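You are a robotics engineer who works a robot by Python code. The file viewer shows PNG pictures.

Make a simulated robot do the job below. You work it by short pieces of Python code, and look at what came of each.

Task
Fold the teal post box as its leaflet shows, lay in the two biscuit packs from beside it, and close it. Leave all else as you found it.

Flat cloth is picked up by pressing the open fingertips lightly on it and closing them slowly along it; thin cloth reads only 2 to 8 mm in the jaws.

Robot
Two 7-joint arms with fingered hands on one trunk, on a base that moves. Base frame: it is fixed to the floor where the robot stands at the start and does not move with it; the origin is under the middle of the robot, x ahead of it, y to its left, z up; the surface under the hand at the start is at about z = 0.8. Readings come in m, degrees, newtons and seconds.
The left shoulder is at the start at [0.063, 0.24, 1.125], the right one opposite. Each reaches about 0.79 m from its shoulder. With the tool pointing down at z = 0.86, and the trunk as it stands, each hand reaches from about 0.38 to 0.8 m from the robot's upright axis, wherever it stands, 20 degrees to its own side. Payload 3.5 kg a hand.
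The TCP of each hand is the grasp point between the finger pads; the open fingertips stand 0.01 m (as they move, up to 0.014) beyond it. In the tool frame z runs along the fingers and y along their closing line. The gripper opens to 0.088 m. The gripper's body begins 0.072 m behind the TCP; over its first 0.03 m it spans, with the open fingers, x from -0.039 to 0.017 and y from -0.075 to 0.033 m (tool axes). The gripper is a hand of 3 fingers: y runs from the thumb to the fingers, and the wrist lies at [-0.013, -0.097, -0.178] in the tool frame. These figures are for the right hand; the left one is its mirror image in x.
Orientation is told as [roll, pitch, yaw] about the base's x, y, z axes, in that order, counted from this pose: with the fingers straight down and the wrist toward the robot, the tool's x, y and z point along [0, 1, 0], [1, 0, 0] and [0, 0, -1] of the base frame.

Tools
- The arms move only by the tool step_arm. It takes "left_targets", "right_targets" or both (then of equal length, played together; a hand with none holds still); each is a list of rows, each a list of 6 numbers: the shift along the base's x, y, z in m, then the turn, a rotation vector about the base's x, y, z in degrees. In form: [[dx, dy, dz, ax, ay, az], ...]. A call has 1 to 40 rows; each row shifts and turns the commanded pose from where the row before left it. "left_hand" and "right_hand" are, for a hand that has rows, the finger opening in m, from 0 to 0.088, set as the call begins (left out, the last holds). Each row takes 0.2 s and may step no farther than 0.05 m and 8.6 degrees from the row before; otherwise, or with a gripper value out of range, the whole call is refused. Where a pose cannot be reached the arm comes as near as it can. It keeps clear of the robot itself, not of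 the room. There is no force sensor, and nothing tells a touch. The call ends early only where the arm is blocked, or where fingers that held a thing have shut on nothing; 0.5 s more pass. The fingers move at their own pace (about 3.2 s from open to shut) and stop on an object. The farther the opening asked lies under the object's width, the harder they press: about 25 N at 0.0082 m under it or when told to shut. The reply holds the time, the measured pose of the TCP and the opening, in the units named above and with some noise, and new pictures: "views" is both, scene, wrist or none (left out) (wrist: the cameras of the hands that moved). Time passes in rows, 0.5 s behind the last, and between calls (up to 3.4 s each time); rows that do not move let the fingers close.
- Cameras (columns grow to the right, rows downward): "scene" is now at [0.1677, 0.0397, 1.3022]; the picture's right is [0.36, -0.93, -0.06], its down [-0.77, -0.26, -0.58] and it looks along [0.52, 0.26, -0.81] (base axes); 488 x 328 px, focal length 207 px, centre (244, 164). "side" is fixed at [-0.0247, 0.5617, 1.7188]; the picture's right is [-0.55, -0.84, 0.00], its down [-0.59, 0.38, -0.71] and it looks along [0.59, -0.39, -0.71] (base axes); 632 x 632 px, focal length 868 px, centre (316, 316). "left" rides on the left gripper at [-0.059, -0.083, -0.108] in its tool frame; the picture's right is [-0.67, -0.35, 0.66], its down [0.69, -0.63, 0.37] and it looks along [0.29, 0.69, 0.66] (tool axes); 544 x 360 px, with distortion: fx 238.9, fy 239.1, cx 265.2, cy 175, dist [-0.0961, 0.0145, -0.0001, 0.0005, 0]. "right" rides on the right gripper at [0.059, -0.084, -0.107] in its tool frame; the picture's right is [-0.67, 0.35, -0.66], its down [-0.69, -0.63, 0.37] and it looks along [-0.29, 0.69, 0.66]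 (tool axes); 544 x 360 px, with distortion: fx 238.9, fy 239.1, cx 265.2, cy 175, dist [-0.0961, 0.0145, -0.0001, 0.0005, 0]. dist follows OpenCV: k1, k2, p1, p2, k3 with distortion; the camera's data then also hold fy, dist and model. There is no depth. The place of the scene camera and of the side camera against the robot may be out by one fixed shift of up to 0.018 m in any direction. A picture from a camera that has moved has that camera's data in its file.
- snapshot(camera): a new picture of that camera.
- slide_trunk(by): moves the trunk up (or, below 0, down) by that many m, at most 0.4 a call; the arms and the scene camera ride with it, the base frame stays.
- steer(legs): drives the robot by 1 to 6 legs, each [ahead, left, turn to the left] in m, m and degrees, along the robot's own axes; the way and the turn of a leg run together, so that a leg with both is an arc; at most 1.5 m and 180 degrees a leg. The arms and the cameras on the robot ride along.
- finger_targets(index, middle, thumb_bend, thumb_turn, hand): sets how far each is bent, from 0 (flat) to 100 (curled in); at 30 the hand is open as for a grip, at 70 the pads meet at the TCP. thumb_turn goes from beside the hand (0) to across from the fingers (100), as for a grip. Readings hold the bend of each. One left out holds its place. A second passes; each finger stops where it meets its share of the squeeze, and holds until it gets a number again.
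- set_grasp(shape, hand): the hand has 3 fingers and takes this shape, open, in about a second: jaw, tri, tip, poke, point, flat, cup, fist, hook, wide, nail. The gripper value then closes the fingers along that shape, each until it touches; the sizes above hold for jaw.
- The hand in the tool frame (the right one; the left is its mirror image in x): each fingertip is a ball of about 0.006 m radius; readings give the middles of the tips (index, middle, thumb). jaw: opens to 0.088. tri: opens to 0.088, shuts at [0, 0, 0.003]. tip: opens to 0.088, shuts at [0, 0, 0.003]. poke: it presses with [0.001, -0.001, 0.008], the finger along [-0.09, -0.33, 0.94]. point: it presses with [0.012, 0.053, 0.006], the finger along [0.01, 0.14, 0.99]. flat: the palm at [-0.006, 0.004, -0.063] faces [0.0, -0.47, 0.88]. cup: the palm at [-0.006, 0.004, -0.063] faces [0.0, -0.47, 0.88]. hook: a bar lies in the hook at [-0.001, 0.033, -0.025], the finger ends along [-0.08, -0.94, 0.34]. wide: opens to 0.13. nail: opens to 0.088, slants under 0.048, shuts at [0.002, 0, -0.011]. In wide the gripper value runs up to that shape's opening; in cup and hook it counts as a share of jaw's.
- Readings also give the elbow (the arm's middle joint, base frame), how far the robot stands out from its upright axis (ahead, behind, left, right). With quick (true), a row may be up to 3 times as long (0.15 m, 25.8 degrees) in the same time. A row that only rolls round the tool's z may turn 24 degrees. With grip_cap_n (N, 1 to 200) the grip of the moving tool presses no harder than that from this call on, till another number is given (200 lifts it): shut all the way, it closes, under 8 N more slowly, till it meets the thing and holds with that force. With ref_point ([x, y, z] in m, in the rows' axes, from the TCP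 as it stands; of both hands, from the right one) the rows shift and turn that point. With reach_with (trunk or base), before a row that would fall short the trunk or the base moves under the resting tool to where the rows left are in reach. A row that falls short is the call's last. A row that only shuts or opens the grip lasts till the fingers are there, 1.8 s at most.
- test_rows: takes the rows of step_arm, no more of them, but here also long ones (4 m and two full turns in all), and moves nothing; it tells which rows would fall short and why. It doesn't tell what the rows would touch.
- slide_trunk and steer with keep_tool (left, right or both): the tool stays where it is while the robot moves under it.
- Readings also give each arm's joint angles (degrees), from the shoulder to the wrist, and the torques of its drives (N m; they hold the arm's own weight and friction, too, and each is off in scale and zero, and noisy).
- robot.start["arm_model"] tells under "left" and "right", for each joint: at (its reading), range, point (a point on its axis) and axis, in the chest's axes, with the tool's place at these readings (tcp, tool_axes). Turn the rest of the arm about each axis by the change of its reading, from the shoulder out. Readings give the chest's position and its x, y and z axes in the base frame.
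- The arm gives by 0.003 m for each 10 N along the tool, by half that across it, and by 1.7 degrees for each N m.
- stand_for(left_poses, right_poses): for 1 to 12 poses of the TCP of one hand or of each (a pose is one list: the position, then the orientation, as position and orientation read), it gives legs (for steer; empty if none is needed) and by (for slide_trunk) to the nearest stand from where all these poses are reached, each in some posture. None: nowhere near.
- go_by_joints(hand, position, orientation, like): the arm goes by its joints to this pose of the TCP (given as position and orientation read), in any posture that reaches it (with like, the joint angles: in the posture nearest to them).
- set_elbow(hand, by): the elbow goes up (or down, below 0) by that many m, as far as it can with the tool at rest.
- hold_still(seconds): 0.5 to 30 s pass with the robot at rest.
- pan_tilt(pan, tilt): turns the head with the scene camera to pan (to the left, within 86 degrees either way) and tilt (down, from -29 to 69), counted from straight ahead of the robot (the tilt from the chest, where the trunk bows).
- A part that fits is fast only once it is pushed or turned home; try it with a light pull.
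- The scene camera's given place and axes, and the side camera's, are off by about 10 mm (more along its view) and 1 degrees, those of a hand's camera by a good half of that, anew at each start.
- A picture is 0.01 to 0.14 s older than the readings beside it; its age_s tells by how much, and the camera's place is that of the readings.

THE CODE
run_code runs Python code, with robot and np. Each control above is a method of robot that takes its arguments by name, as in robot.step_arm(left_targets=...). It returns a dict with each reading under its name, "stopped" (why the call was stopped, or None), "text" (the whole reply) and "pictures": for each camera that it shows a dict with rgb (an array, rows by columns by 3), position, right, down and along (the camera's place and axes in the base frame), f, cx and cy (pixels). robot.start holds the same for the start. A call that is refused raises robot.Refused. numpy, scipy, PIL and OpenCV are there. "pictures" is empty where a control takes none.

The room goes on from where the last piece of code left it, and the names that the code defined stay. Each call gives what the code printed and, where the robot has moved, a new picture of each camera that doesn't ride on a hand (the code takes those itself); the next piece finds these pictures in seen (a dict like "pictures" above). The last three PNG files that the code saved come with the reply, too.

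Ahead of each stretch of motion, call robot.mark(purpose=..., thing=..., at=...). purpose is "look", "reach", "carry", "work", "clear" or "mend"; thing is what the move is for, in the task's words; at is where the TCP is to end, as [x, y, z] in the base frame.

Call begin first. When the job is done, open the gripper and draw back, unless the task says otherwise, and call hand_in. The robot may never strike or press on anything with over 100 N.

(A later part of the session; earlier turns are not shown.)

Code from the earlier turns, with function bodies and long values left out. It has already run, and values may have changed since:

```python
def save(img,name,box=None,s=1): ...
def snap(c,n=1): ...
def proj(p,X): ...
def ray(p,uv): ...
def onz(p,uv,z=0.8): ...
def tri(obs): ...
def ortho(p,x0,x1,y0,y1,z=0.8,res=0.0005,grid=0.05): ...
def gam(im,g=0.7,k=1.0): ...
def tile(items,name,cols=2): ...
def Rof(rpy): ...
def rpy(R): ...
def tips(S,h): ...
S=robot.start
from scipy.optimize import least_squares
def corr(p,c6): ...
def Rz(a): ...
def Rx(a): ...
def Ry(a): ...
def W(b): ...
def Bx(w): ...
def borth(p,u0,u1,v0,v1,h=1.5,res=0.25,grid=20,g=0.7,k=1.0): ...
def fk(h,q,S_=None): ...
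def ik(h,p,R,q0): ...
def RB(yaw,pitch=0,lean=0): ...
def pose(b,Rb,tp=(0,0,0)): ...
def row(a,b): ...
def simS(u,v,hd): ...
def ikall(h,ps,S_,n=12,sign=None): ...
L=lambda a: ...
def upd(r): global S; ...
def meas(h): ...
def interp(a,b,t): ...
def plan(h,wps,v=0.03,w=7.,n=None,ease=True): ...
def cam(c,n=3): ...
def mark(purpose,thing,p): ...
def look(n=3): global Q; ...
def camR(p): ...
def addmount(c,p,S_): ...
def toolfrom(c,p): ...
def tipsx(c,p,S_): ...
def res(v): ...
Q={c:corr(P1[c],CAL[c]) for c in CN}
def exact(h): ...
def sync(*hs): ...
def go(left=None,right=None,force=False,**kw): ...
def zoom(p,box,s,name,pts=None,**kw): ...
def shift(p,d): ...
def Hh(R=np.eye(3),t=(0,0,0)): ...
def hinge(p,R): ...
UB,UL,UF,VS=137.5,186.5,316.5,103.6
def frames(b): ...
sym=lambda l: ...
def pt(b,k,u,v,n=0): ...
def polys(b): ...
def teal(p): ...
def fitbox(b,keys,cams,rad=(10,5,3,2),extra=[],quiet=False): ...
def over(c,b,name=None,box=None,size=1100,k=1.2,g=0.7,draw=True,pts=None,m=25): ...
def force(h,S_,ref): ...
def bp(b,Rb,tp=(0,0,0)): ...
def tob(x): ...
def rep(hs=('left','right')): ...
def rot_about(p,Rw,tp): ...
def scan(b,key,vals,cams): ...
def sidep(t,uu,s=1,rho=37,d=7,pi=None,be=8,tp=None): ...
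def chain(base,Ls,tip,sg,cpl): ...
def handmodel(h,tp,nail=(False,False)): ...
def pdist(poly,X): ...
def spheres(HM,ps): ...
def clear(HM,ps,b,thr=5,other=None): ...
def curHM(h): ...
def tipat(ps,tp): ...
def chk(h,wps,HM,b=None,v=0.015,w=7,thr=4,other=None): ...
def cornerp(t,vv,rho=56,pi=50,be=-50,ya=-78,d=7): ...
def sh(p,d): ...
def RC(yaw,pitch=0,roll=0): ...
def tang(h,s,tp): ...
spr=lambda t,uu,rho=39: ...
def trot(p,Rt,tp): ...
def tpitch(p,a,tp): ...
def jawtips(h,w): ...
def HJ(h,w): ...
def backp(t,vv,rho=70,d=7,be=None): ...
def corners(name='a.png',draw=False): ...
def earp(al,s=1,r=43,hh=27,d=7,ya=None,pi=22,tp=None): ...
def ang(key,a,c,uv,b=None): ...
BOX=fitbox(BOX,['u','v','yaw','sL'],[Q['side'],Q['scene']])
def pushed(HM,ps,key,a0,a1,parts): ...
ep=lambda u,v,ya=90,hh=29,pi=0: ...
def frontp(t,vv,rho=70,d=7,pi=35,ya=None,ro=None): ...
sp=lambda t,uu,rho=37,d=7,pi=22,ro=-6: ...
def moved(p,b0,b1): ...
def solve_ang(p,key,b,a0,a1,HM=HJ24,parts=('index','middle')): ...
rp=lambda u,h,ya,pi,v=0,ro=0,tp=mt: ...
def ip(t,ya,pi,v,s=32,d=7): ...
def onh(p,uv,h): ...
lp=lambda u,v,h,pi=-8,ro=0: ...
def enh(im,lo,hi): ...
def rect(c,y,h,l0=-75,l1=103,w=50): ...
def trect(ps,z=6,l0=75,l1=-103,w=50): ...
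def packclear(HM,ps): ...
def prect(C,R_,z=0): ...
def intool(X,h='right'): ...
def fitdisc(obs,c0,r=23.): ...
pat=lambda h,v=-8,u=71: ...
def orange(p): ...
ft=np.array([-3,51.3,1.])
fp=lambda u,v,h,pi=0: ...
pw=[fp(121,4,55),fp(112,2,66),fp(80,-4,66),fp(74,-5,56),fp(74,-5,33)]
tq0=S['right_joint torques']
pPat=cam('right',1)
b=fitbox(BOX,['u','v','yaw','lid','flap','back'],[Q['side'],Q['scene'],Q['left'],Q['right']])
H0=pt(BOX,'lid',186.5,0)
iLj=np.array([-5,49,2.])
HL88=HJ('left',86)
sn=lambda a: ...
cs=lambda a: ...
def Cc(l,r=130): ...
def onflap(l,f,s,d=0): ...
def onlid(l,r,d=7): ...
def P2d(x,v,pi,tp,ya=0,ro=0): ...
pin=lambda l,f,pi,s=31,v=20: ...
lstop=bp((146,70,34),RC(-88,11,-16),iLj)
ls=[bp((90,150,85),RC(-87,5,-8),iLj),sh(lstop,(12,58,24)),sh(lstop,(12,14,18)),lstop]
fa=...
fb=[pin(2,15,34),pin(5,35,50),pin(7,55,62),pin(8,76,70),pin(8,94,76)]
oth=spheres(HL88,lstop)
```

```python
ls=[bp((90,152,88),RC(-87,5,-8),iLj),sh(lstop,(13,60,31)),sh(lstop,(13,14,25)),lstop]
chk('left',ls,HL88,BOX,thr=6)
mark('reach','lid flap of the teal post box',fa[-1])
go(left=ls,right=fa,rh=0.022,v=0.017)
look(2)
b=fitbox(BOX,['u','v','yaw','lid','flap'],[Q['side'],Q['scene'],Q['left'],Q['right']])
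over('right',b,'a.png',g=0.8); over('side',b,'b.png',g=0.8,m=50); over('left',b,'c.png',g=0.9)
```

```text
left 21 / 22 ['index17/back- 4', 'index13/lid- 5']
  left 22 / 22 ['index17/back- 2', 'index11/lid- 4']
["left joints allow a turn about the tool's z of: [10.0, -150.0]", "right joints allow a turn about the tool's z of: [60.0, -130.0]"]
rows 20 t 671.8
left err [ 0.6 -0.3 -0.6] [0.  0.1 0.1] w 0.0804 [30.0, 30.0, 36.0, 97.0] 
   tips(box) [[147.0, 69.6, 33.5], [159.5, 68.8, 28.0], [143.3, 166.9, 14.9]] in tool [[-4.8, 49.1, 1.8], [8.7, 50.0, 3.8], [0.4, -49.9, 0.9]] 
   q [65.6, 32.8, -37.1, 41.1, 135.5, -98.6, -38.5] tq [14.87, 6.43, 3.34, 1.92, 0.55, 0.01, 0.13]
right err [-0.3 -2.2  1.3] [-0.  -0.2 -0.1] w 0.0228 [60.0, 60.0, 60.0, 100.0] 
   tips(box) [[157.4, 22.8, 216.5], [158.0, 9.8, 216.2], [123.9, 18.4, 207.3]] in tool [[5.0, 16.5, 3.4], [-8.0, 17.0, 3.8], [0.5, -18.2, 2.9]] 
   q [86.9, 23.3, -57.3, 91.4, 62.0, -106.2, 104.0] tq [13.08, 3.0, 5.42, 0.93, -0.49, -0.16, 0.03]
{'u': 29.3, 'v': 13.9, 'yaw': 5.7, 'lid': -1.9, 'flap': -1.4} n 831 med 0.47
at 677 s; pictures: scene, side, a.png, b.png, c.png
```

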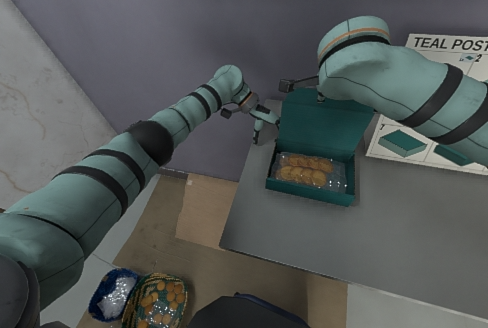

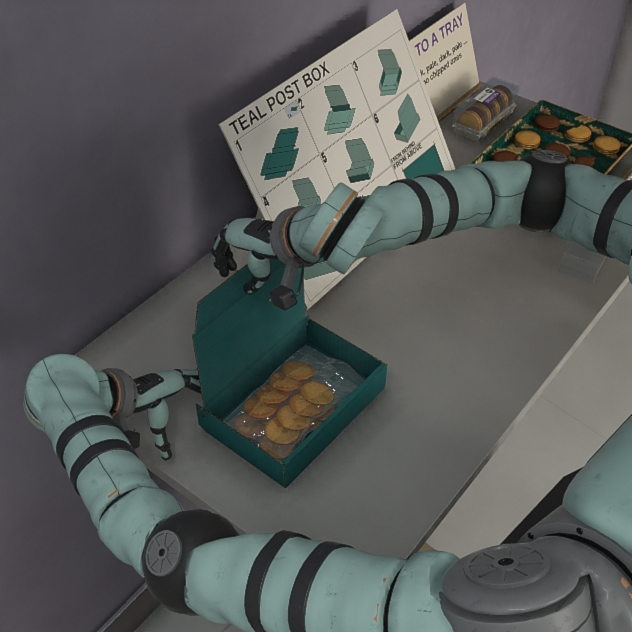

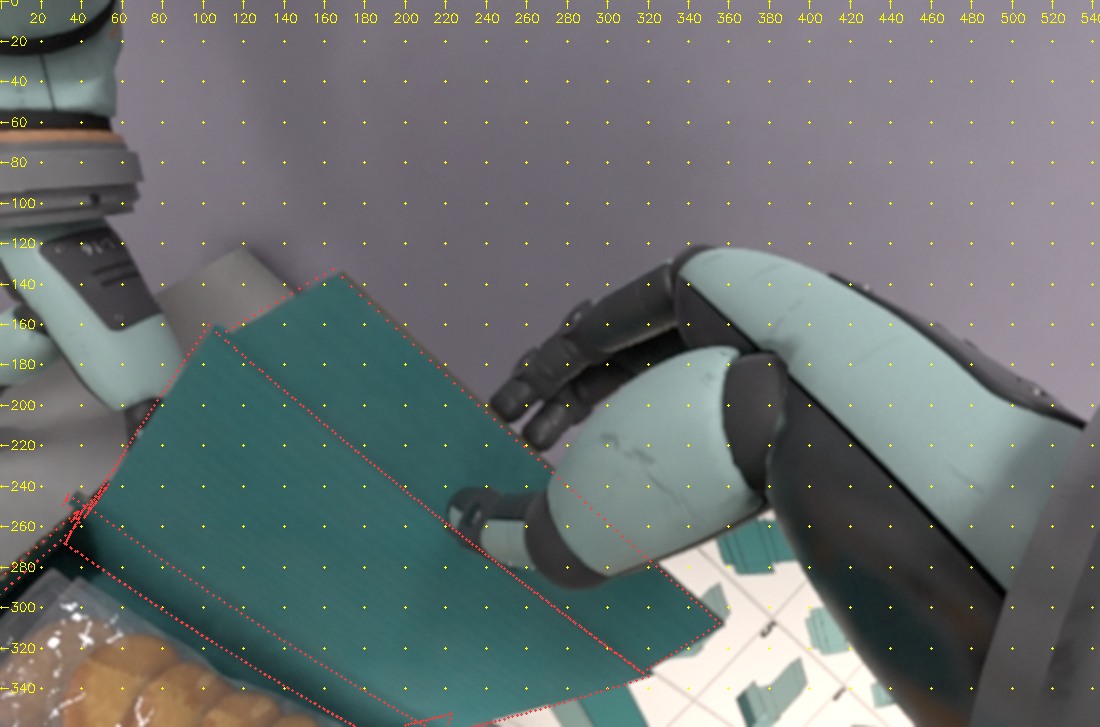

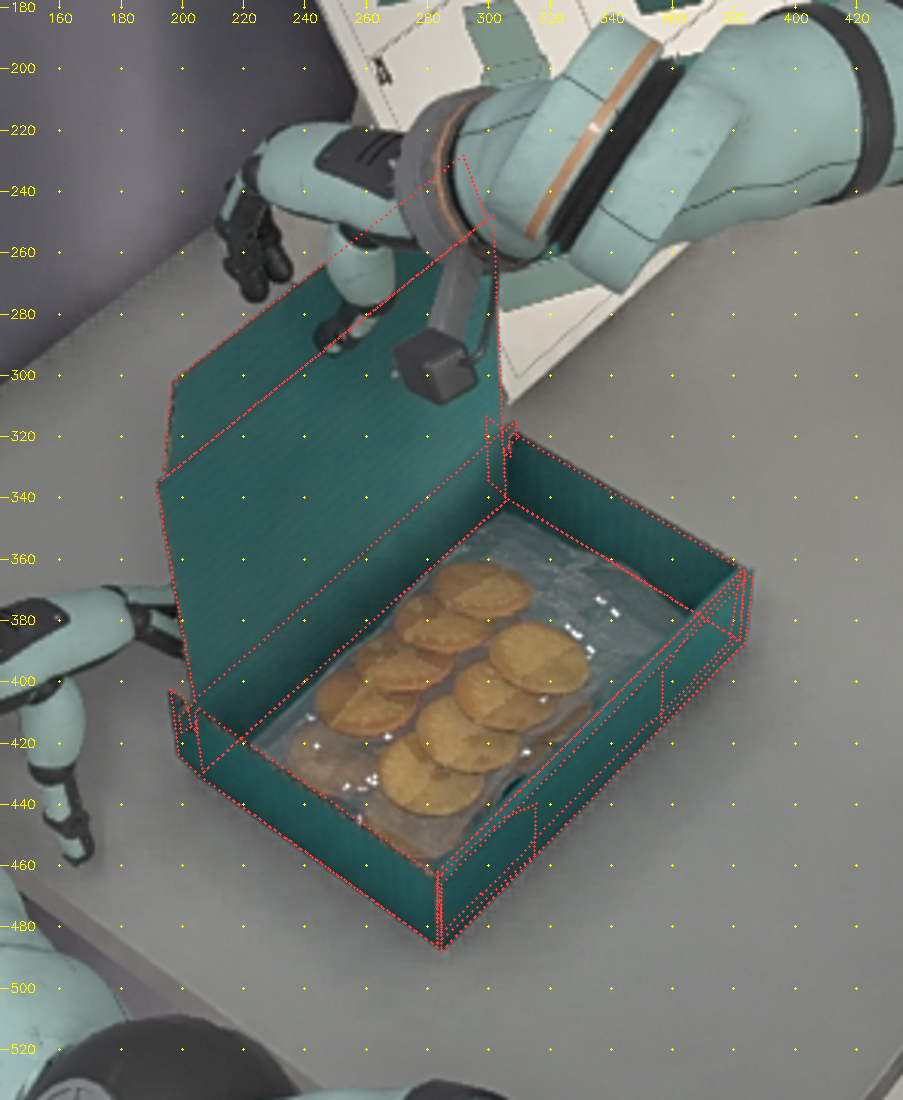

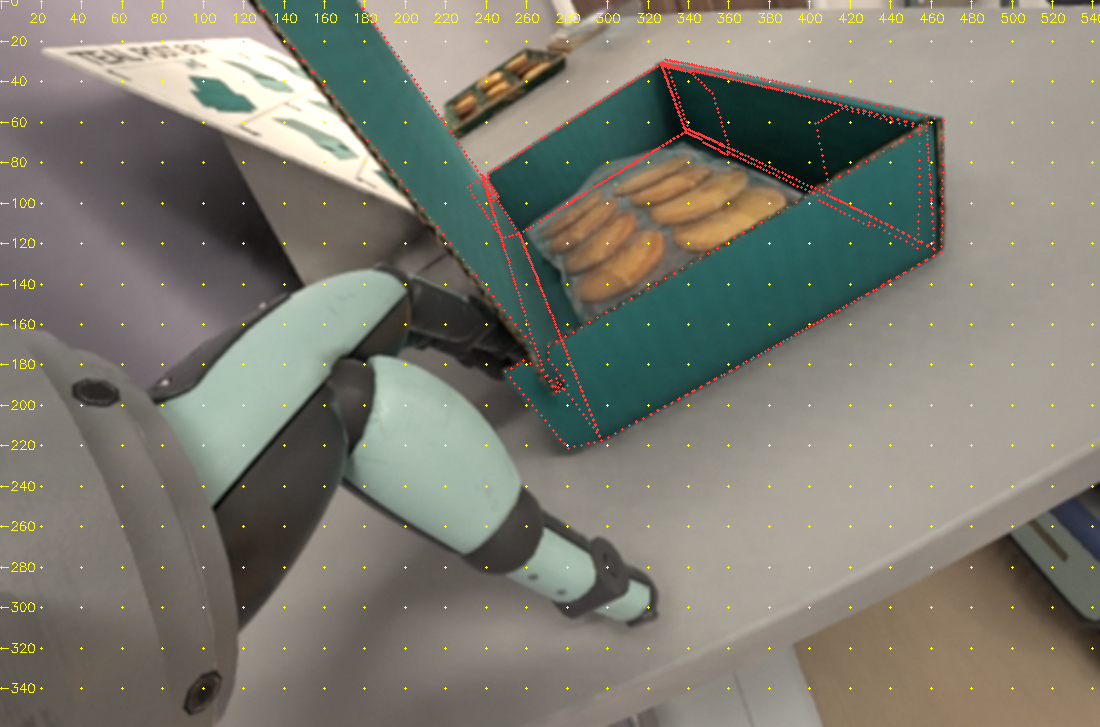

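```python
mark('work','lid flap of the teal post box',fb[-1])
go(right=[],rh=0.0,nmin=1,grip_cap_n=16,quiet=True); print(S['right_width']); tq0=S['right_joint torques']
go(right=[pin(1,10,32),pin(3,24,44),pin(5,38,52)],w=4); print(force('right',S,tq0))
look(1)
b=fitbox(dict(BOX,lid=5,flap=38),['u','v','yaw','lid','flap'],[Q['side'],Q['scene'],Q['left'],Q['right']])
over('right',b,'a.png',g=0.8); over('side',b,'b.png',g=0.8,m=50)
```

```text
["right joints allow a turn about the tool's z of: [60.0, -130.0]"]
0.001
["right joints allow a turn about the tool's z of: [70.0, -150.0]"]
rows 11 t 683.5
right err [-0.6 -2.   3.1] [-0.3  0.   0.1] w 0.0005 [70.0, 70.0, 71.0, 100.0] 
   tips(box) [[107.8, 22.3, 209.1], [108.9, 9.1, 210.4], [99.8, 18.5, 203.6]] in tool [[4.2, 5.0, 3.5], [-9.0, 6.6, 3.6], [0.4, -4.3, 0.7]] 
   q [76.4, 25.2, -72.8, 109.6, 17.5, -111.7, 123.3] tq [9.57, 1.17, 4.61, 1.04, -0.09, -0.16, -0.03]
[4.4991 1.5617 5.5998]
{'u': 30.4, 'v': 13.3, 'yaw': 5.5, 'lid': 9.4, 'flap': 17.1} n 684 med 0.59
at 687 s; pictures: scene, side, a.png, b.png
```

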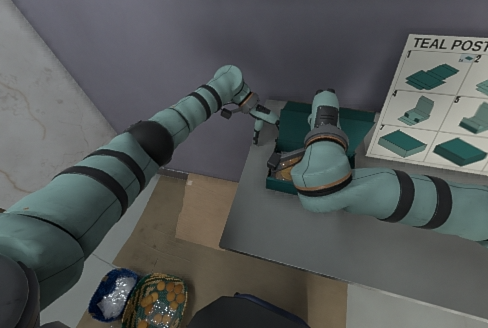

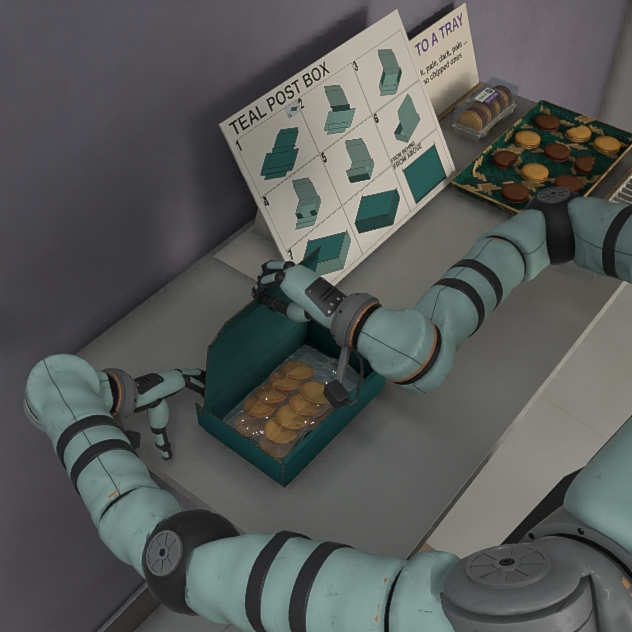

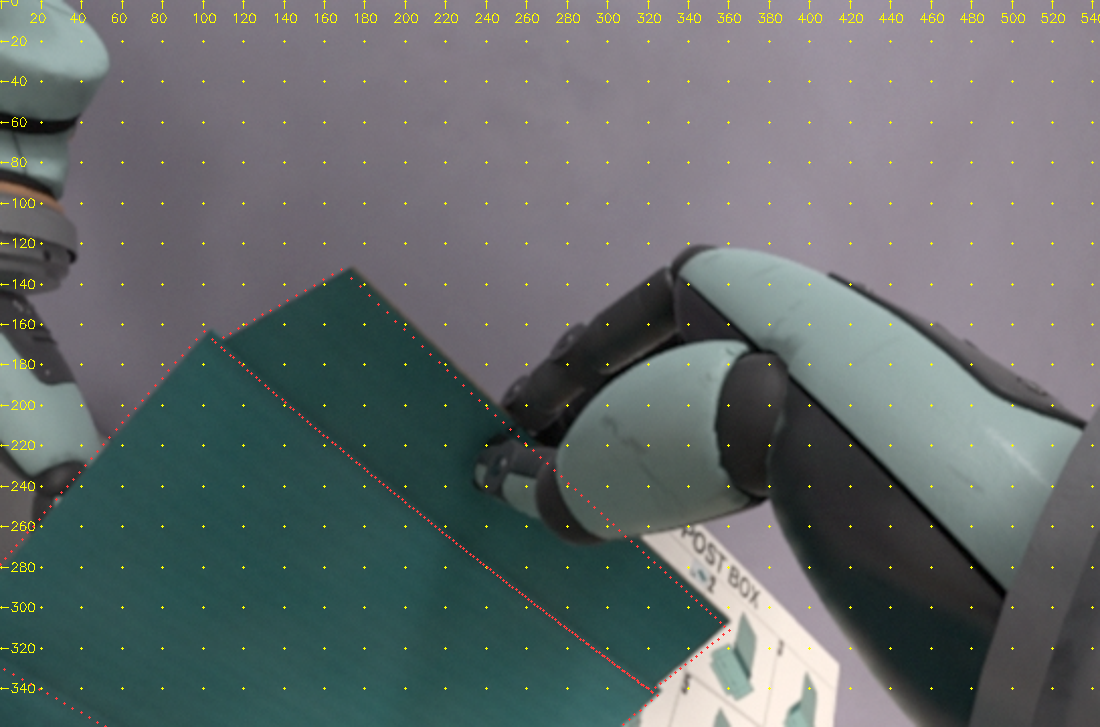

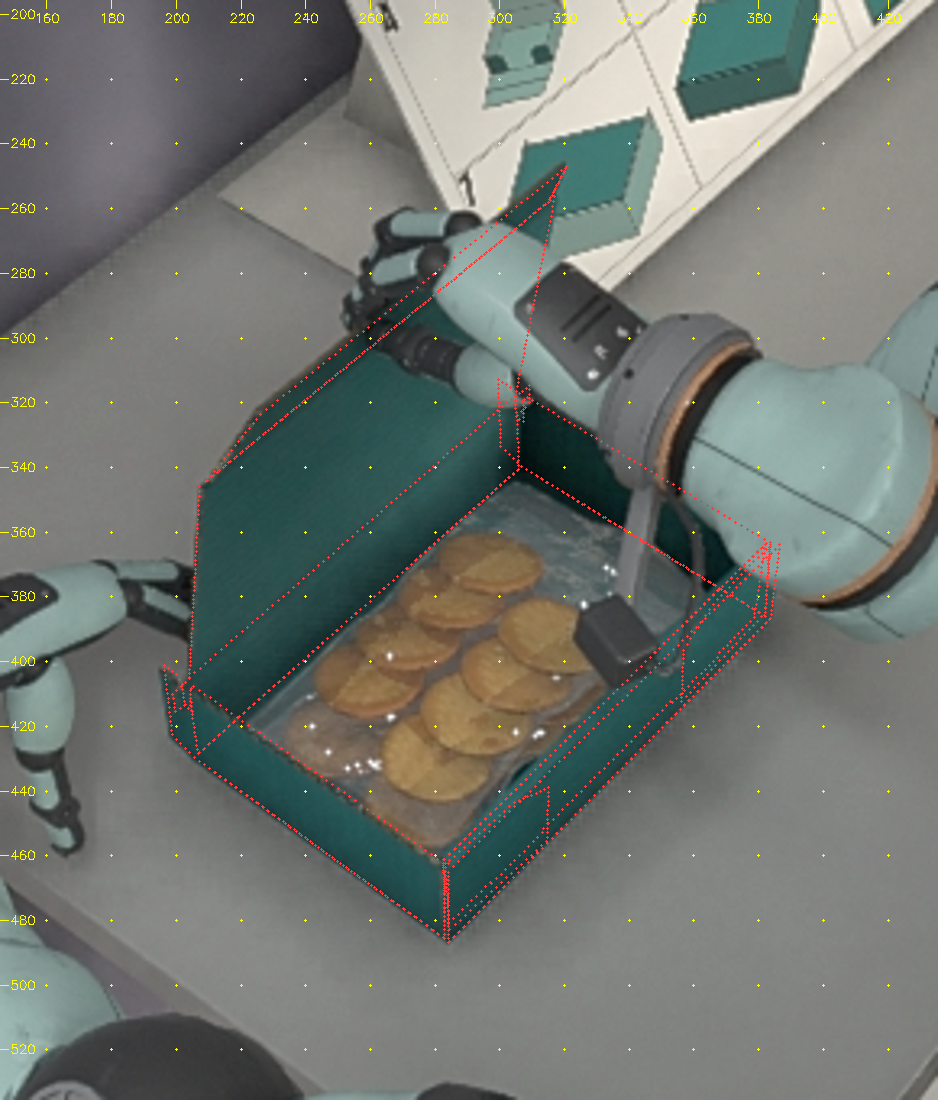

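```python
BOX.update({k:b[k] for k in ('u','v','yaw')})
go(right=[pin(6,55,63),pin(7,76,72),pin(8,97,80)],w=3.5,v=0.006); print(force('right',S,tq0))
look(1)
b=fitbox(dict(BOX,lid=8,flap=93),['u','v','yaw','lid','flap'],[Q['side'],Q['scene'],Q['left'],Q['right']])
over('right',b,'a.png',g=0.8); over('side',b,'b.png',g=0.8,m=50)
```

```text
["right joints allow a turn about the tool's z of: [60.0, -120.0]"]
rows 10 t 693.5
right err [-2.9 -1.3  3.3] [-0.3 -0.5  0.2] w 0.0 [71.0, 71.0, 70.0, 100.0] 
   tips(box) [[87.1, 22.7, 178.4], [85.6, 10.1, 178.6], [84.3, 18.7, 168.6]] in tool [[3.7, 4.1, 3.1], [-8.9, 3.9, 1.6], [-0.2, -6.1, 2.0]] 
   q [70.9, 20.7, -89.2, 96.7, -16.4, -118.5, 143.0] tq [8.72, 0.99, 3.46, 1.07, 0.6, 0.48, -0.01]
[5.4171 0.8145 8.4054]
{'u': 31.6, 'v': 12.6, 'yaw': 5.7, 'lid': 9.4, 'flap': 89.9} n 773 med 0.61
at 694 s; pictures: scene, side, a.png, b.png
```

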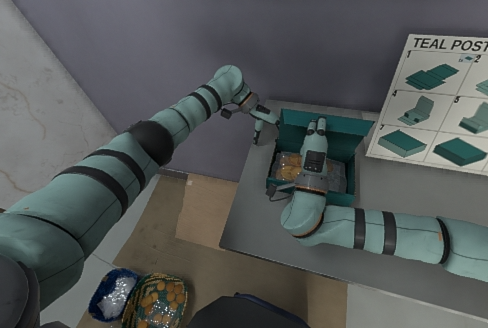

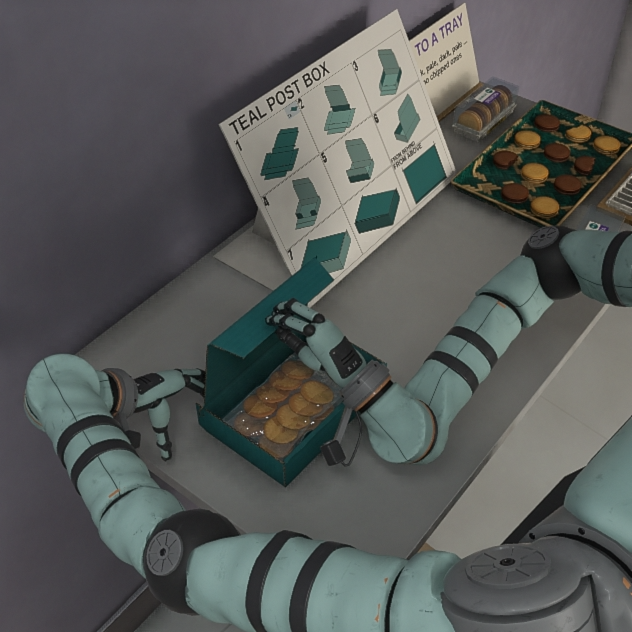

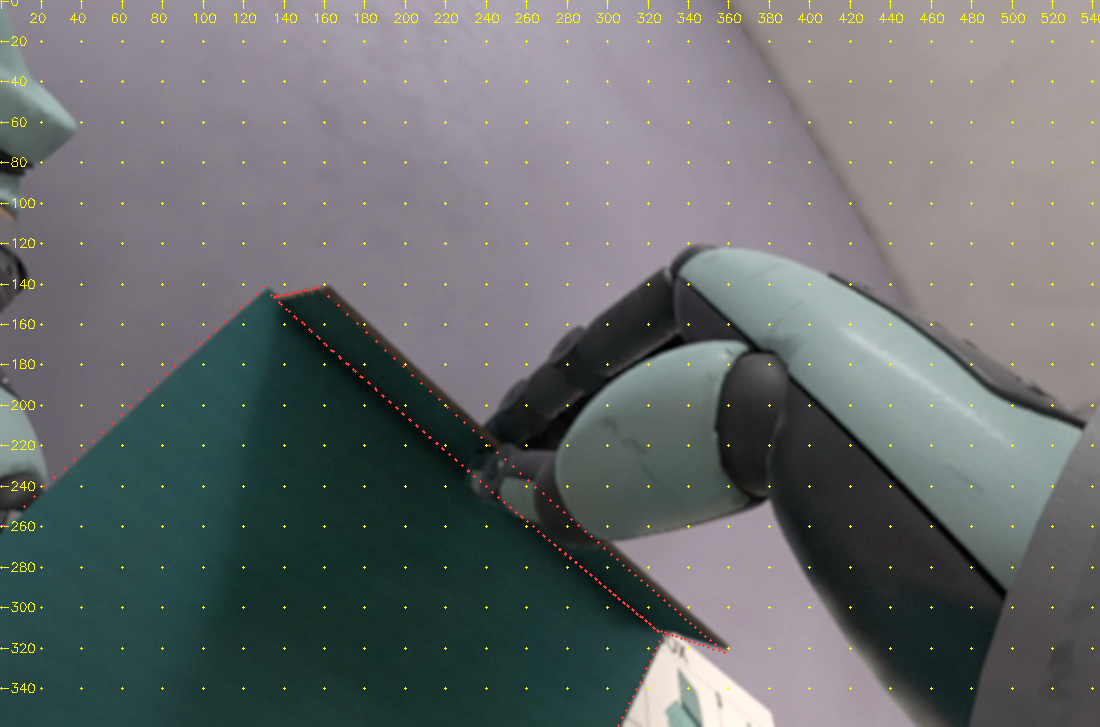

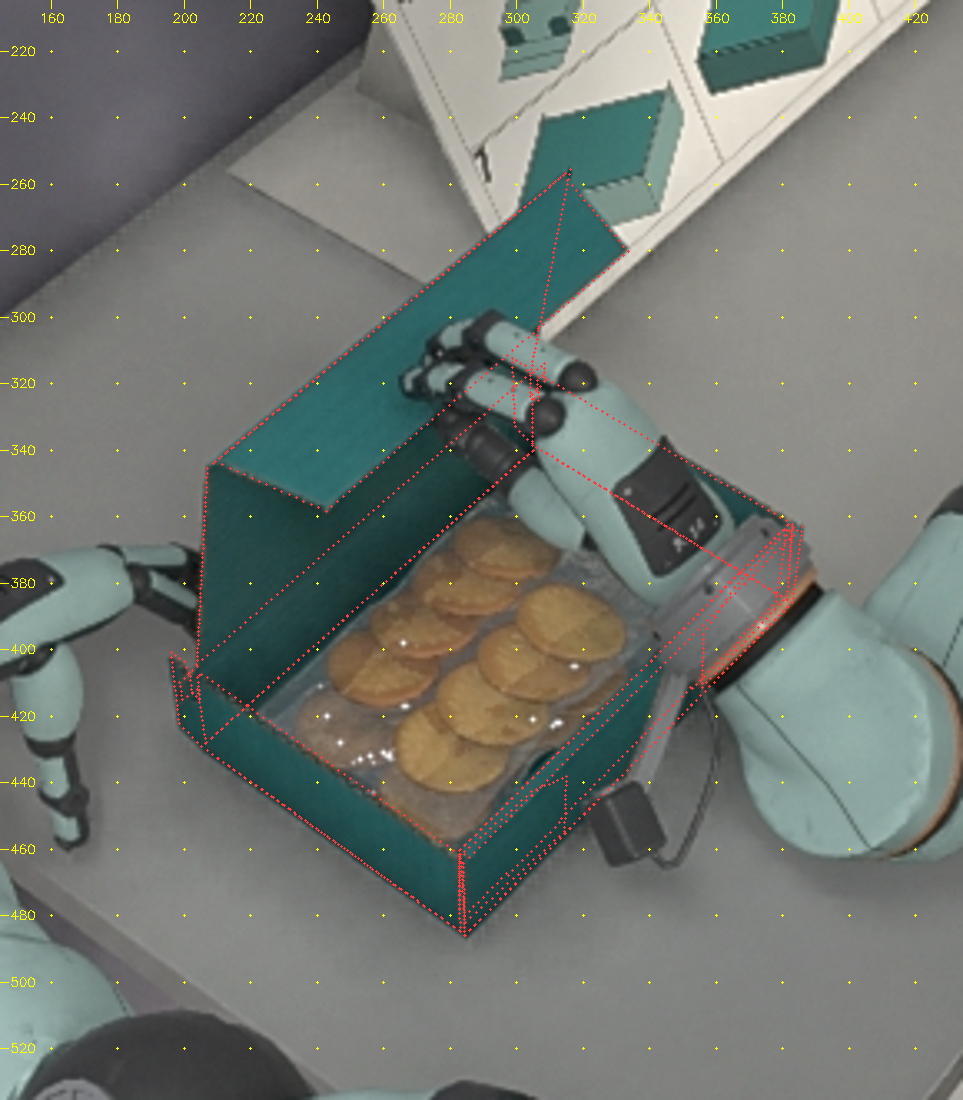

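```python
BOX.update({k:b[k] for k in ('u','v','yaw')}); print(S['right_elbow'],S['left_elbow'])
V=48
f88=np.array([-2,50,2.])
ga=[bp((76,22,196),RC(0,69,0)),bp((74,28,216),RC(0,50,0)),bp((84,36,218),RC(0,27,0)),bp((97,44,196),RC(0,8,0)),P2d(onlid(2,110,12),V,3,f88)]
n=max(plan('right',ga,0.015,5),18)
for i,p in enumerate(plan('right',ga,0.015,5,n)):
    w_=min(88,i*5.4)
    print(i,round(w_),[clear(HJ('right',w_),p,dict(BOX,lid=l,flap=f),3,oth) for l,f in((5,48),(8,62))])
gb=[P2d(onlid(l,r),V,pi,f88) for l,r,pi in[(10,110,2),(25,106,0),(42,101,-3),(58,97,-5)]]
go(right=ga+gb,test=True)
```

```text
[0.4927, -0.1219, 0.9923] [0.3613, 0.4483, 1.0119]
0 0 [[], ['index13/flap+ -7', 'middle13/flap- -7']]
1 5 [['middle13/flap+ 2'], ['index17/flap- -6', 'middle17/flap- -6']]
2 11 [['index17/flap+ 1', 'middle17/flap+ 0'], []]
3 16 [['index17/flap- 3', 'middle17/flap- 2'], []]
4 22 [[], []]
5 27 [[], []]
6 32 [[], []]
7 38 [[], []]
8 43 [[], []]
9 49 [[], []]
10 54 [[], []]
11 59 [[], []]
12 65 [[], []]
13 70 [[], []]
14 76 [[], []]
15 81 [[], []]
16 86 [[], []]
17 88 [[], []]
18 88 [[], []]
19 88 [[], []]
18 every row is in reach
right fingertips at the last pose, as now bent (base frame): [[0.535, 0.226, 0.911], [0.539, 0.214, 0.912], [0.527, 0.219, 0.913]]
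at 694 s; pictures: scene, side
```

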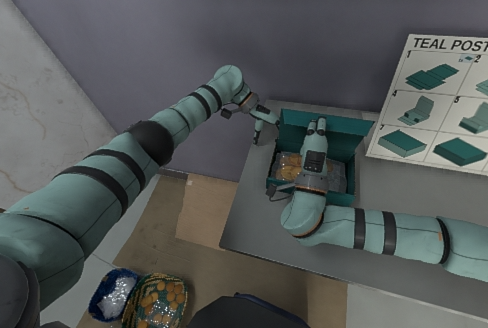

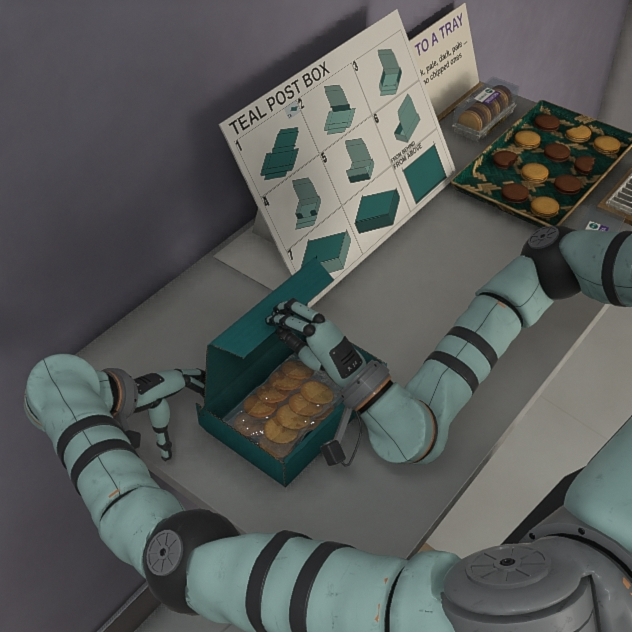

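```python
ga=[pin(8,78,72),bp((82,23,202),RC(0,62,0)),bp((78,29,217),RC(0,47,0)),bp((85,36,218),RC(0,27,0)),bp((97,44,196),RC(0,8,0)),P2d(onlid(2,110,12),V,3,f88)]
mark('reach','lid of the teal post box',ga[-1])
go(right=ga,rh=0.088,v=0.015,w=4.6)
look(2)
b=dict(BOX,lid=5); b['flap']=scan(b,'flap',np.arange(30,90,5.),[Q['side'],Q['right']])
b=fitbox(b,['u','v','yaw','lid','flap'],[Q['side'],Q['scene'],Q['left'],Q['right']])
over('right',b,'a.png',g=0.8); over('side',b,'b.png',g=0.8,m=50)
```

```text
["right joints allow a turn about the tool's z of: [50.0, -130.0]"]
rows 22 t 698.7
right err [-0.6 -1.5  0.5] [-0.3 -0.2 -0. ] w 0.0866 [30.0, 30.0, 32.0, 97.0] 
   tips(box) [[145.3, 53.4, 161.0], [145.3, 39.0, 159.0], [44.9, 48.0, 155.8]] in tool [[4.9, 50.6, 1.9], [-9.5, 50.5, 3.9], [-0.6, -49.9, 1.5]] 
   q [78.1, 12.5, -49.0, 88.6, 67.4, -119.8, 104.5] tq [12.77, 1.79, 4.71, 1.67, -0.3, -0.04, 0.01]
{'u': 29.8, 'v': 10.3, 'yaw': 6.3, 'lid': 1.8, 'flap': 47.4} n 856 med 0.7
at 699 s; pictures: scene, side, a.png, b.png
```

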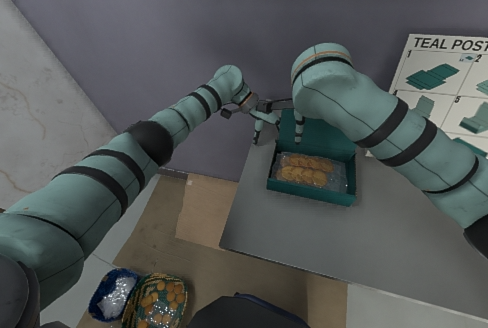

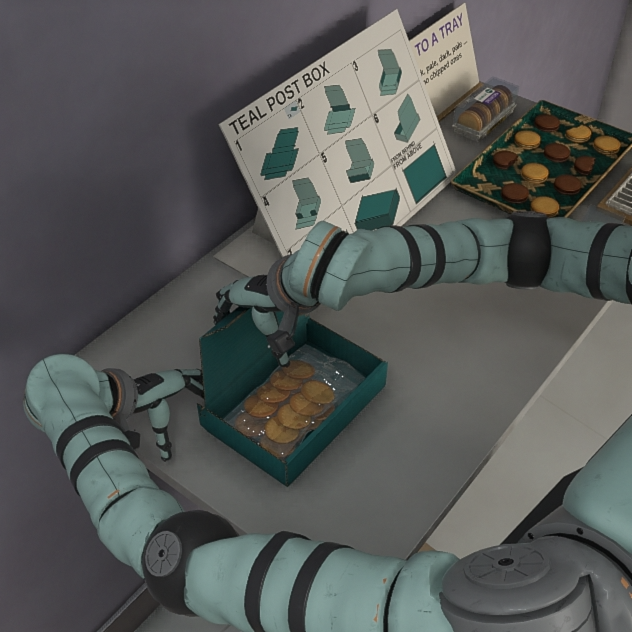

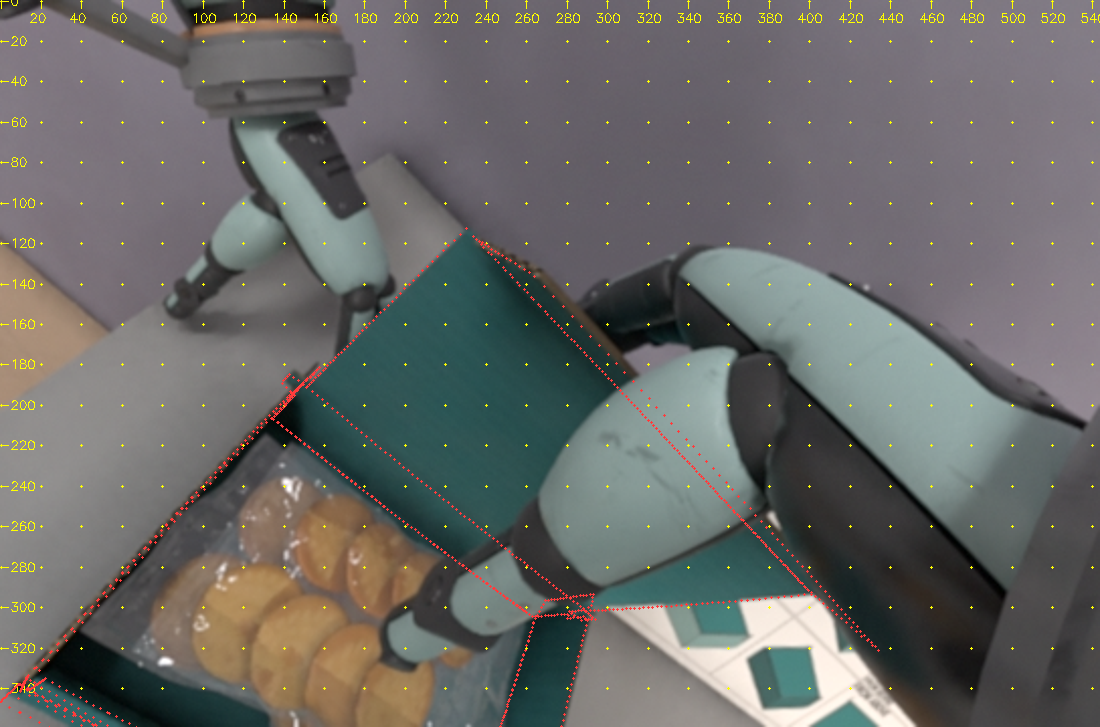

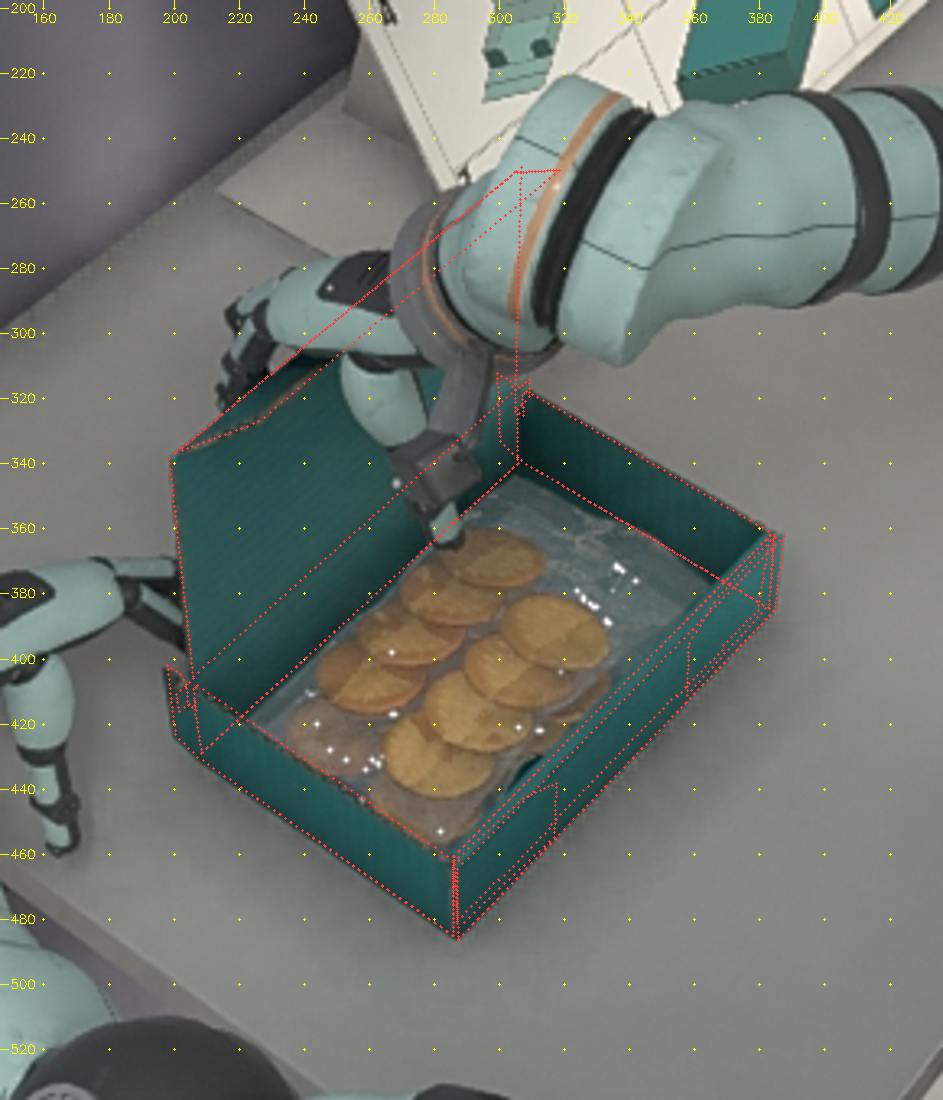

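```python
BOX.update({k:b[k] for k in ('u','v','yaw')}); V=50
gb=[P2d(onlid(l,r),V,pi,f88) for l,r,pi in[(10,110,2),(22,107,0),(35,104,-3),(48,101,-6),(59,99,-9)]]
go(right=gb,test=True)
for p,l in zip(gb,(10,22,35,48,59)): print(clear(HJ('right',88),p,dict(BOX,lid=l,flap=45),4,oth))
mark('work','lid of the teal post box',gb[-1])
go(right=gb,v=0.010)
look(2)
b=fitbox(dict(BOX,lid=59,flap=46),['u','v','yaw','lid','flap'],[Q['side'],Q['scene'],Q['left'],Q['right']])
over('right',b,'a.png',g=0.8); over('side',b,'b.png',g=0.8,m=50); over('left',b,'c.png',g=0.9)
```

```text
5 every row is in reach
right fingertips at the last pose, as now bent (base frame): [[0.572, 0.24, 0.908], [0.577, 0.227, 0.906], [0.481, 0.204, 0.925]]
['index17/lid- 1', 'index10/flap- 2', 'middle17/lid- 1']
['index17/lid- 1', 'middle17/lid- 0']
['index17/lid- 1', 'middle17/lid- 0']
['index17/lid- 1', 'middle17/lid- -0']
['index17/lid- 1', 'middle17/lid- -0']
["right joints allow a turn about the tool's z of: [60.0, -150.0]"]
rows 13 t 701.9
right err [ 0.9 -1.4  7. ] [-0.2 -2.   0.6] w 0.0907 [28.0, 26.0, 30.0, 97.0] 
   tips(box) [[59.5, 56.1, 116.6], [63.6, 42.4, 116.5], [-43.0, 49.8, 129.9]] in tool [[5.0, 52.3, 0.7], [-8.7, 56.3, 0.4], [-0.2, -51.1, 0.1]] 
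   q [71.9, 12.9, -51.2, 101.4, 84.8, -136.6, 122.0] tq [4.67, 0.19, 0.86, -1.02, 1.44, 0.64, 0.0]
{'u': -10.6, 'v': -21.9, 'yaw': 20.7, 'lid': 21.5, 'flap': 88.7} n 406 med 1.09
at 706 s; pictures: scene, side, a.png, b.png, c.png
```

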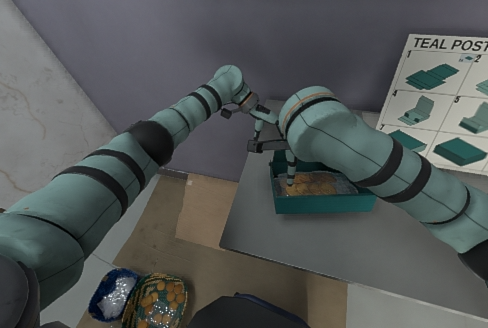

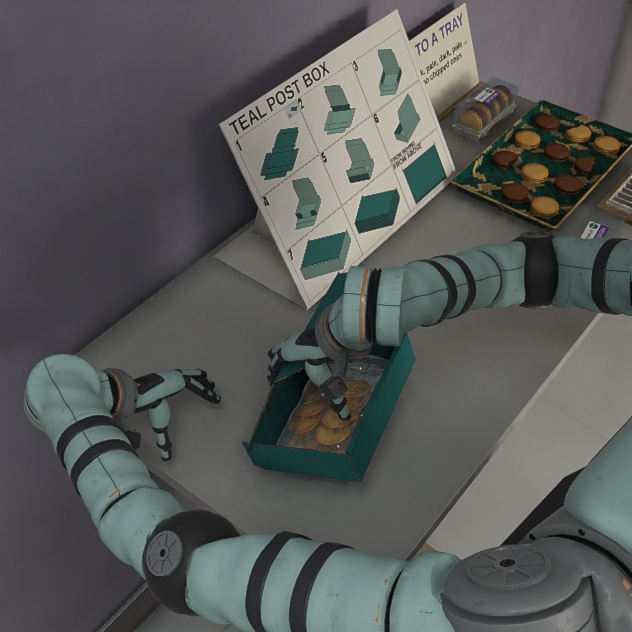

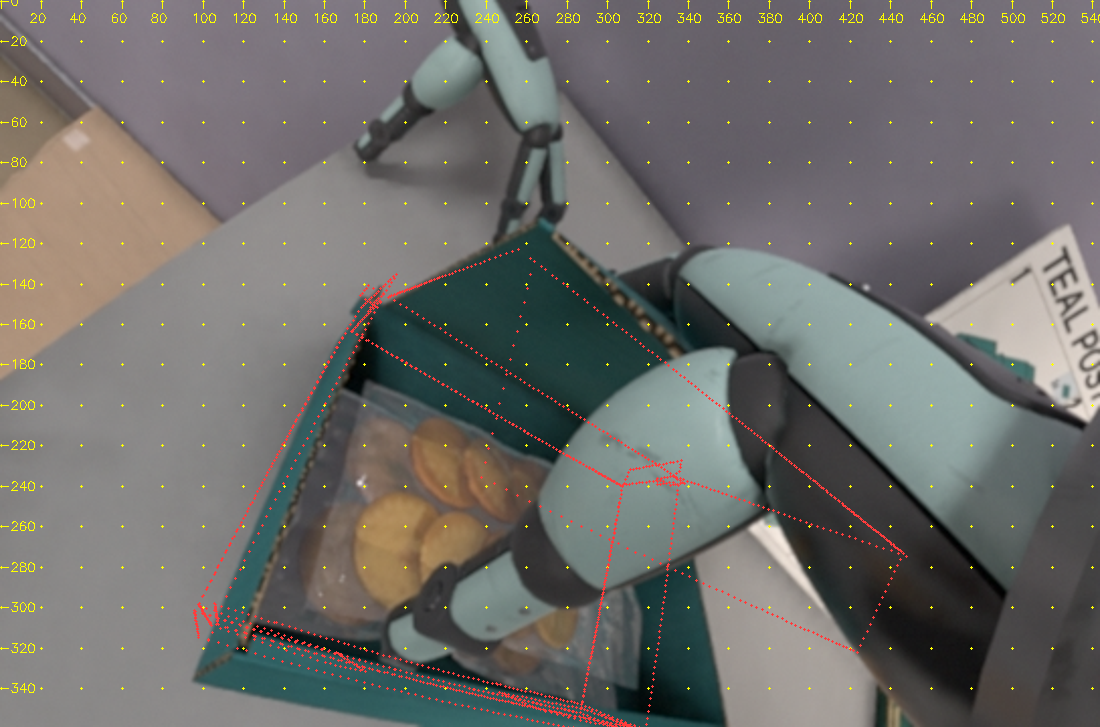

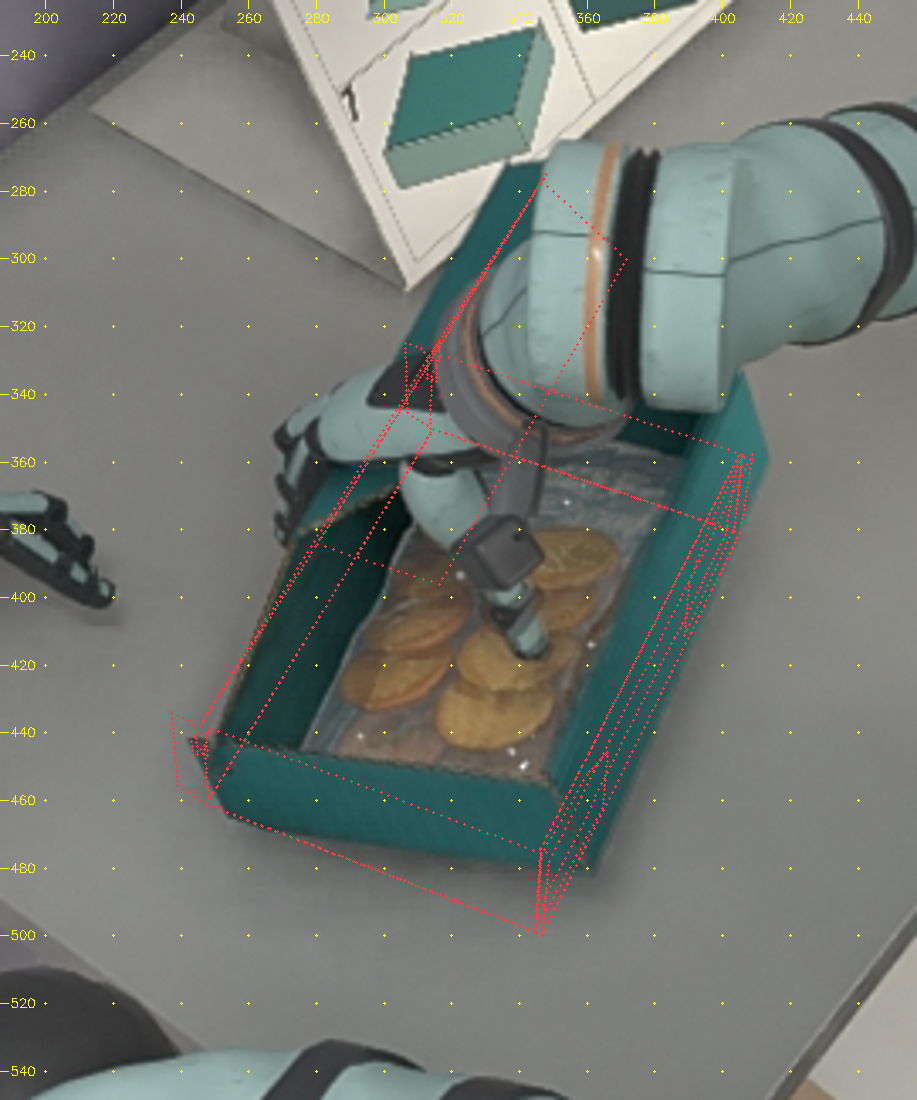

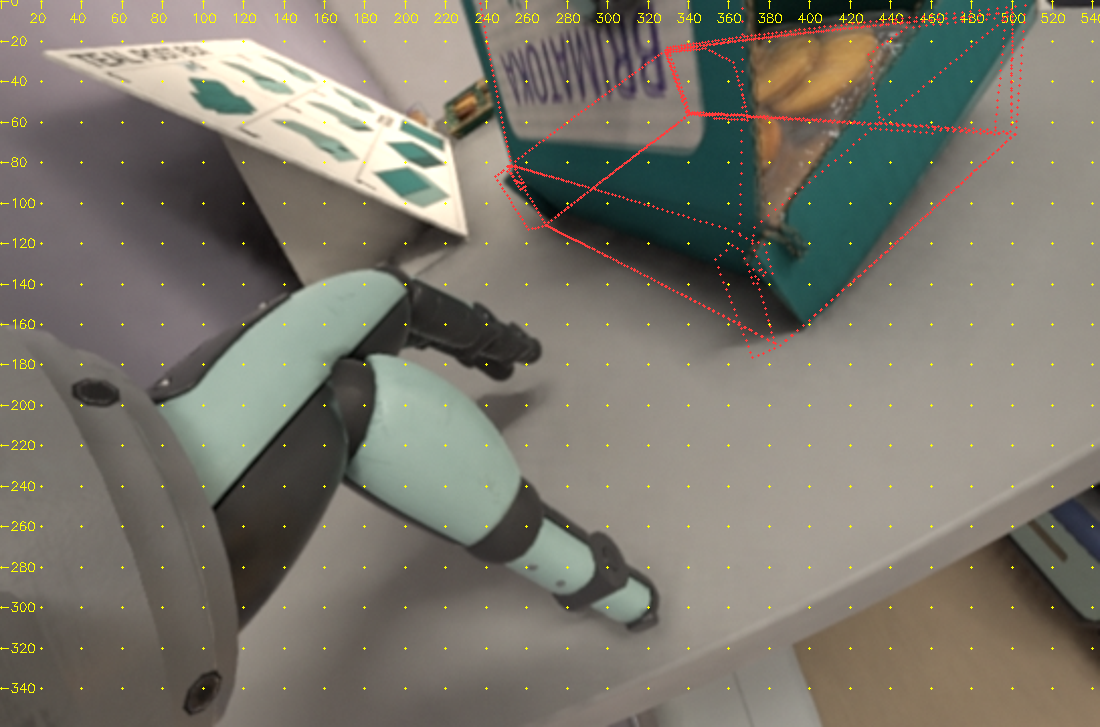

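```python
_frames0=frames
def frames(b):
    T=_frames0(b); t=b.get('tilt',0)
    if t:
        A=T['base']@hinge((UB,0,-0.9),Ry(t))@np.linalg.inv(T['base']); T={k:A@x for k,x in T.items()}
    return T
cams=[Q['side'],Q['scene'],Q['left'],Q['right']]
b=dict(BOX,u=-15,v=-25,yaw=22,lid=42,flap=50,tilt=22)
ex=[(Q['side'],('base',0,103.6),(362.5,482)),(Q['side'],('base',137.5,103.6),(254,465)),(Q['side'],('base',0,-103.6),(413.5,357)),(Q['side'],('lid',316.5,100),(272,383)),(Q['side'],('lid',316.5,-100),(336,272)),(Q['left'],('base',137.5,103.6),(397,160)),(Q['right'],('base',0,103.6),(94,336))]
keys=['u','v','yaw','tilt','lid']
s=least_squares(lambda x:np.concatenate([proj(p,W(pt(dict(b,**dict(zip(keys,x))),*a)))-uv for p,a,uv in ex]),[b[k] for k in keys]); b.update(zip(keys,s.x)); print(np.round(s.x,1),np.round(s.fun,1))
b=fitbox(b,keys+['flap','back','front'],cams,rad=(5,3,2))
print(clear(curHM('right'),meas('right'),b,5))
over('right',b,'a.png',g=0.8); over('side',b,'b.png',g=0.8,m=50); over('left',b,'c.png',g=0.9)
```

```text
[-22.  -31.9  22.7  16.5  32.4] [-4.1  0.1  6.   0.6 -1.6  4.   0.3 -0.7  1.2 -2.3  4.9 -4.7  3.3 -4.6]
{'u': -27.1, 'v': -32.7, 'yaw': 23.0, 'tilt': 18.6, 'lid': 30.7, 'flap': 68.4, 'back': 92.4, 'front': 89.5} n 721 med 0.5
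['index17/lid- 1', 'index2/flap- 1', 'middle2/lid- -3', 'middle2/flap- -3']
at 706 s; pictures: a.png, b.png, c.png
```

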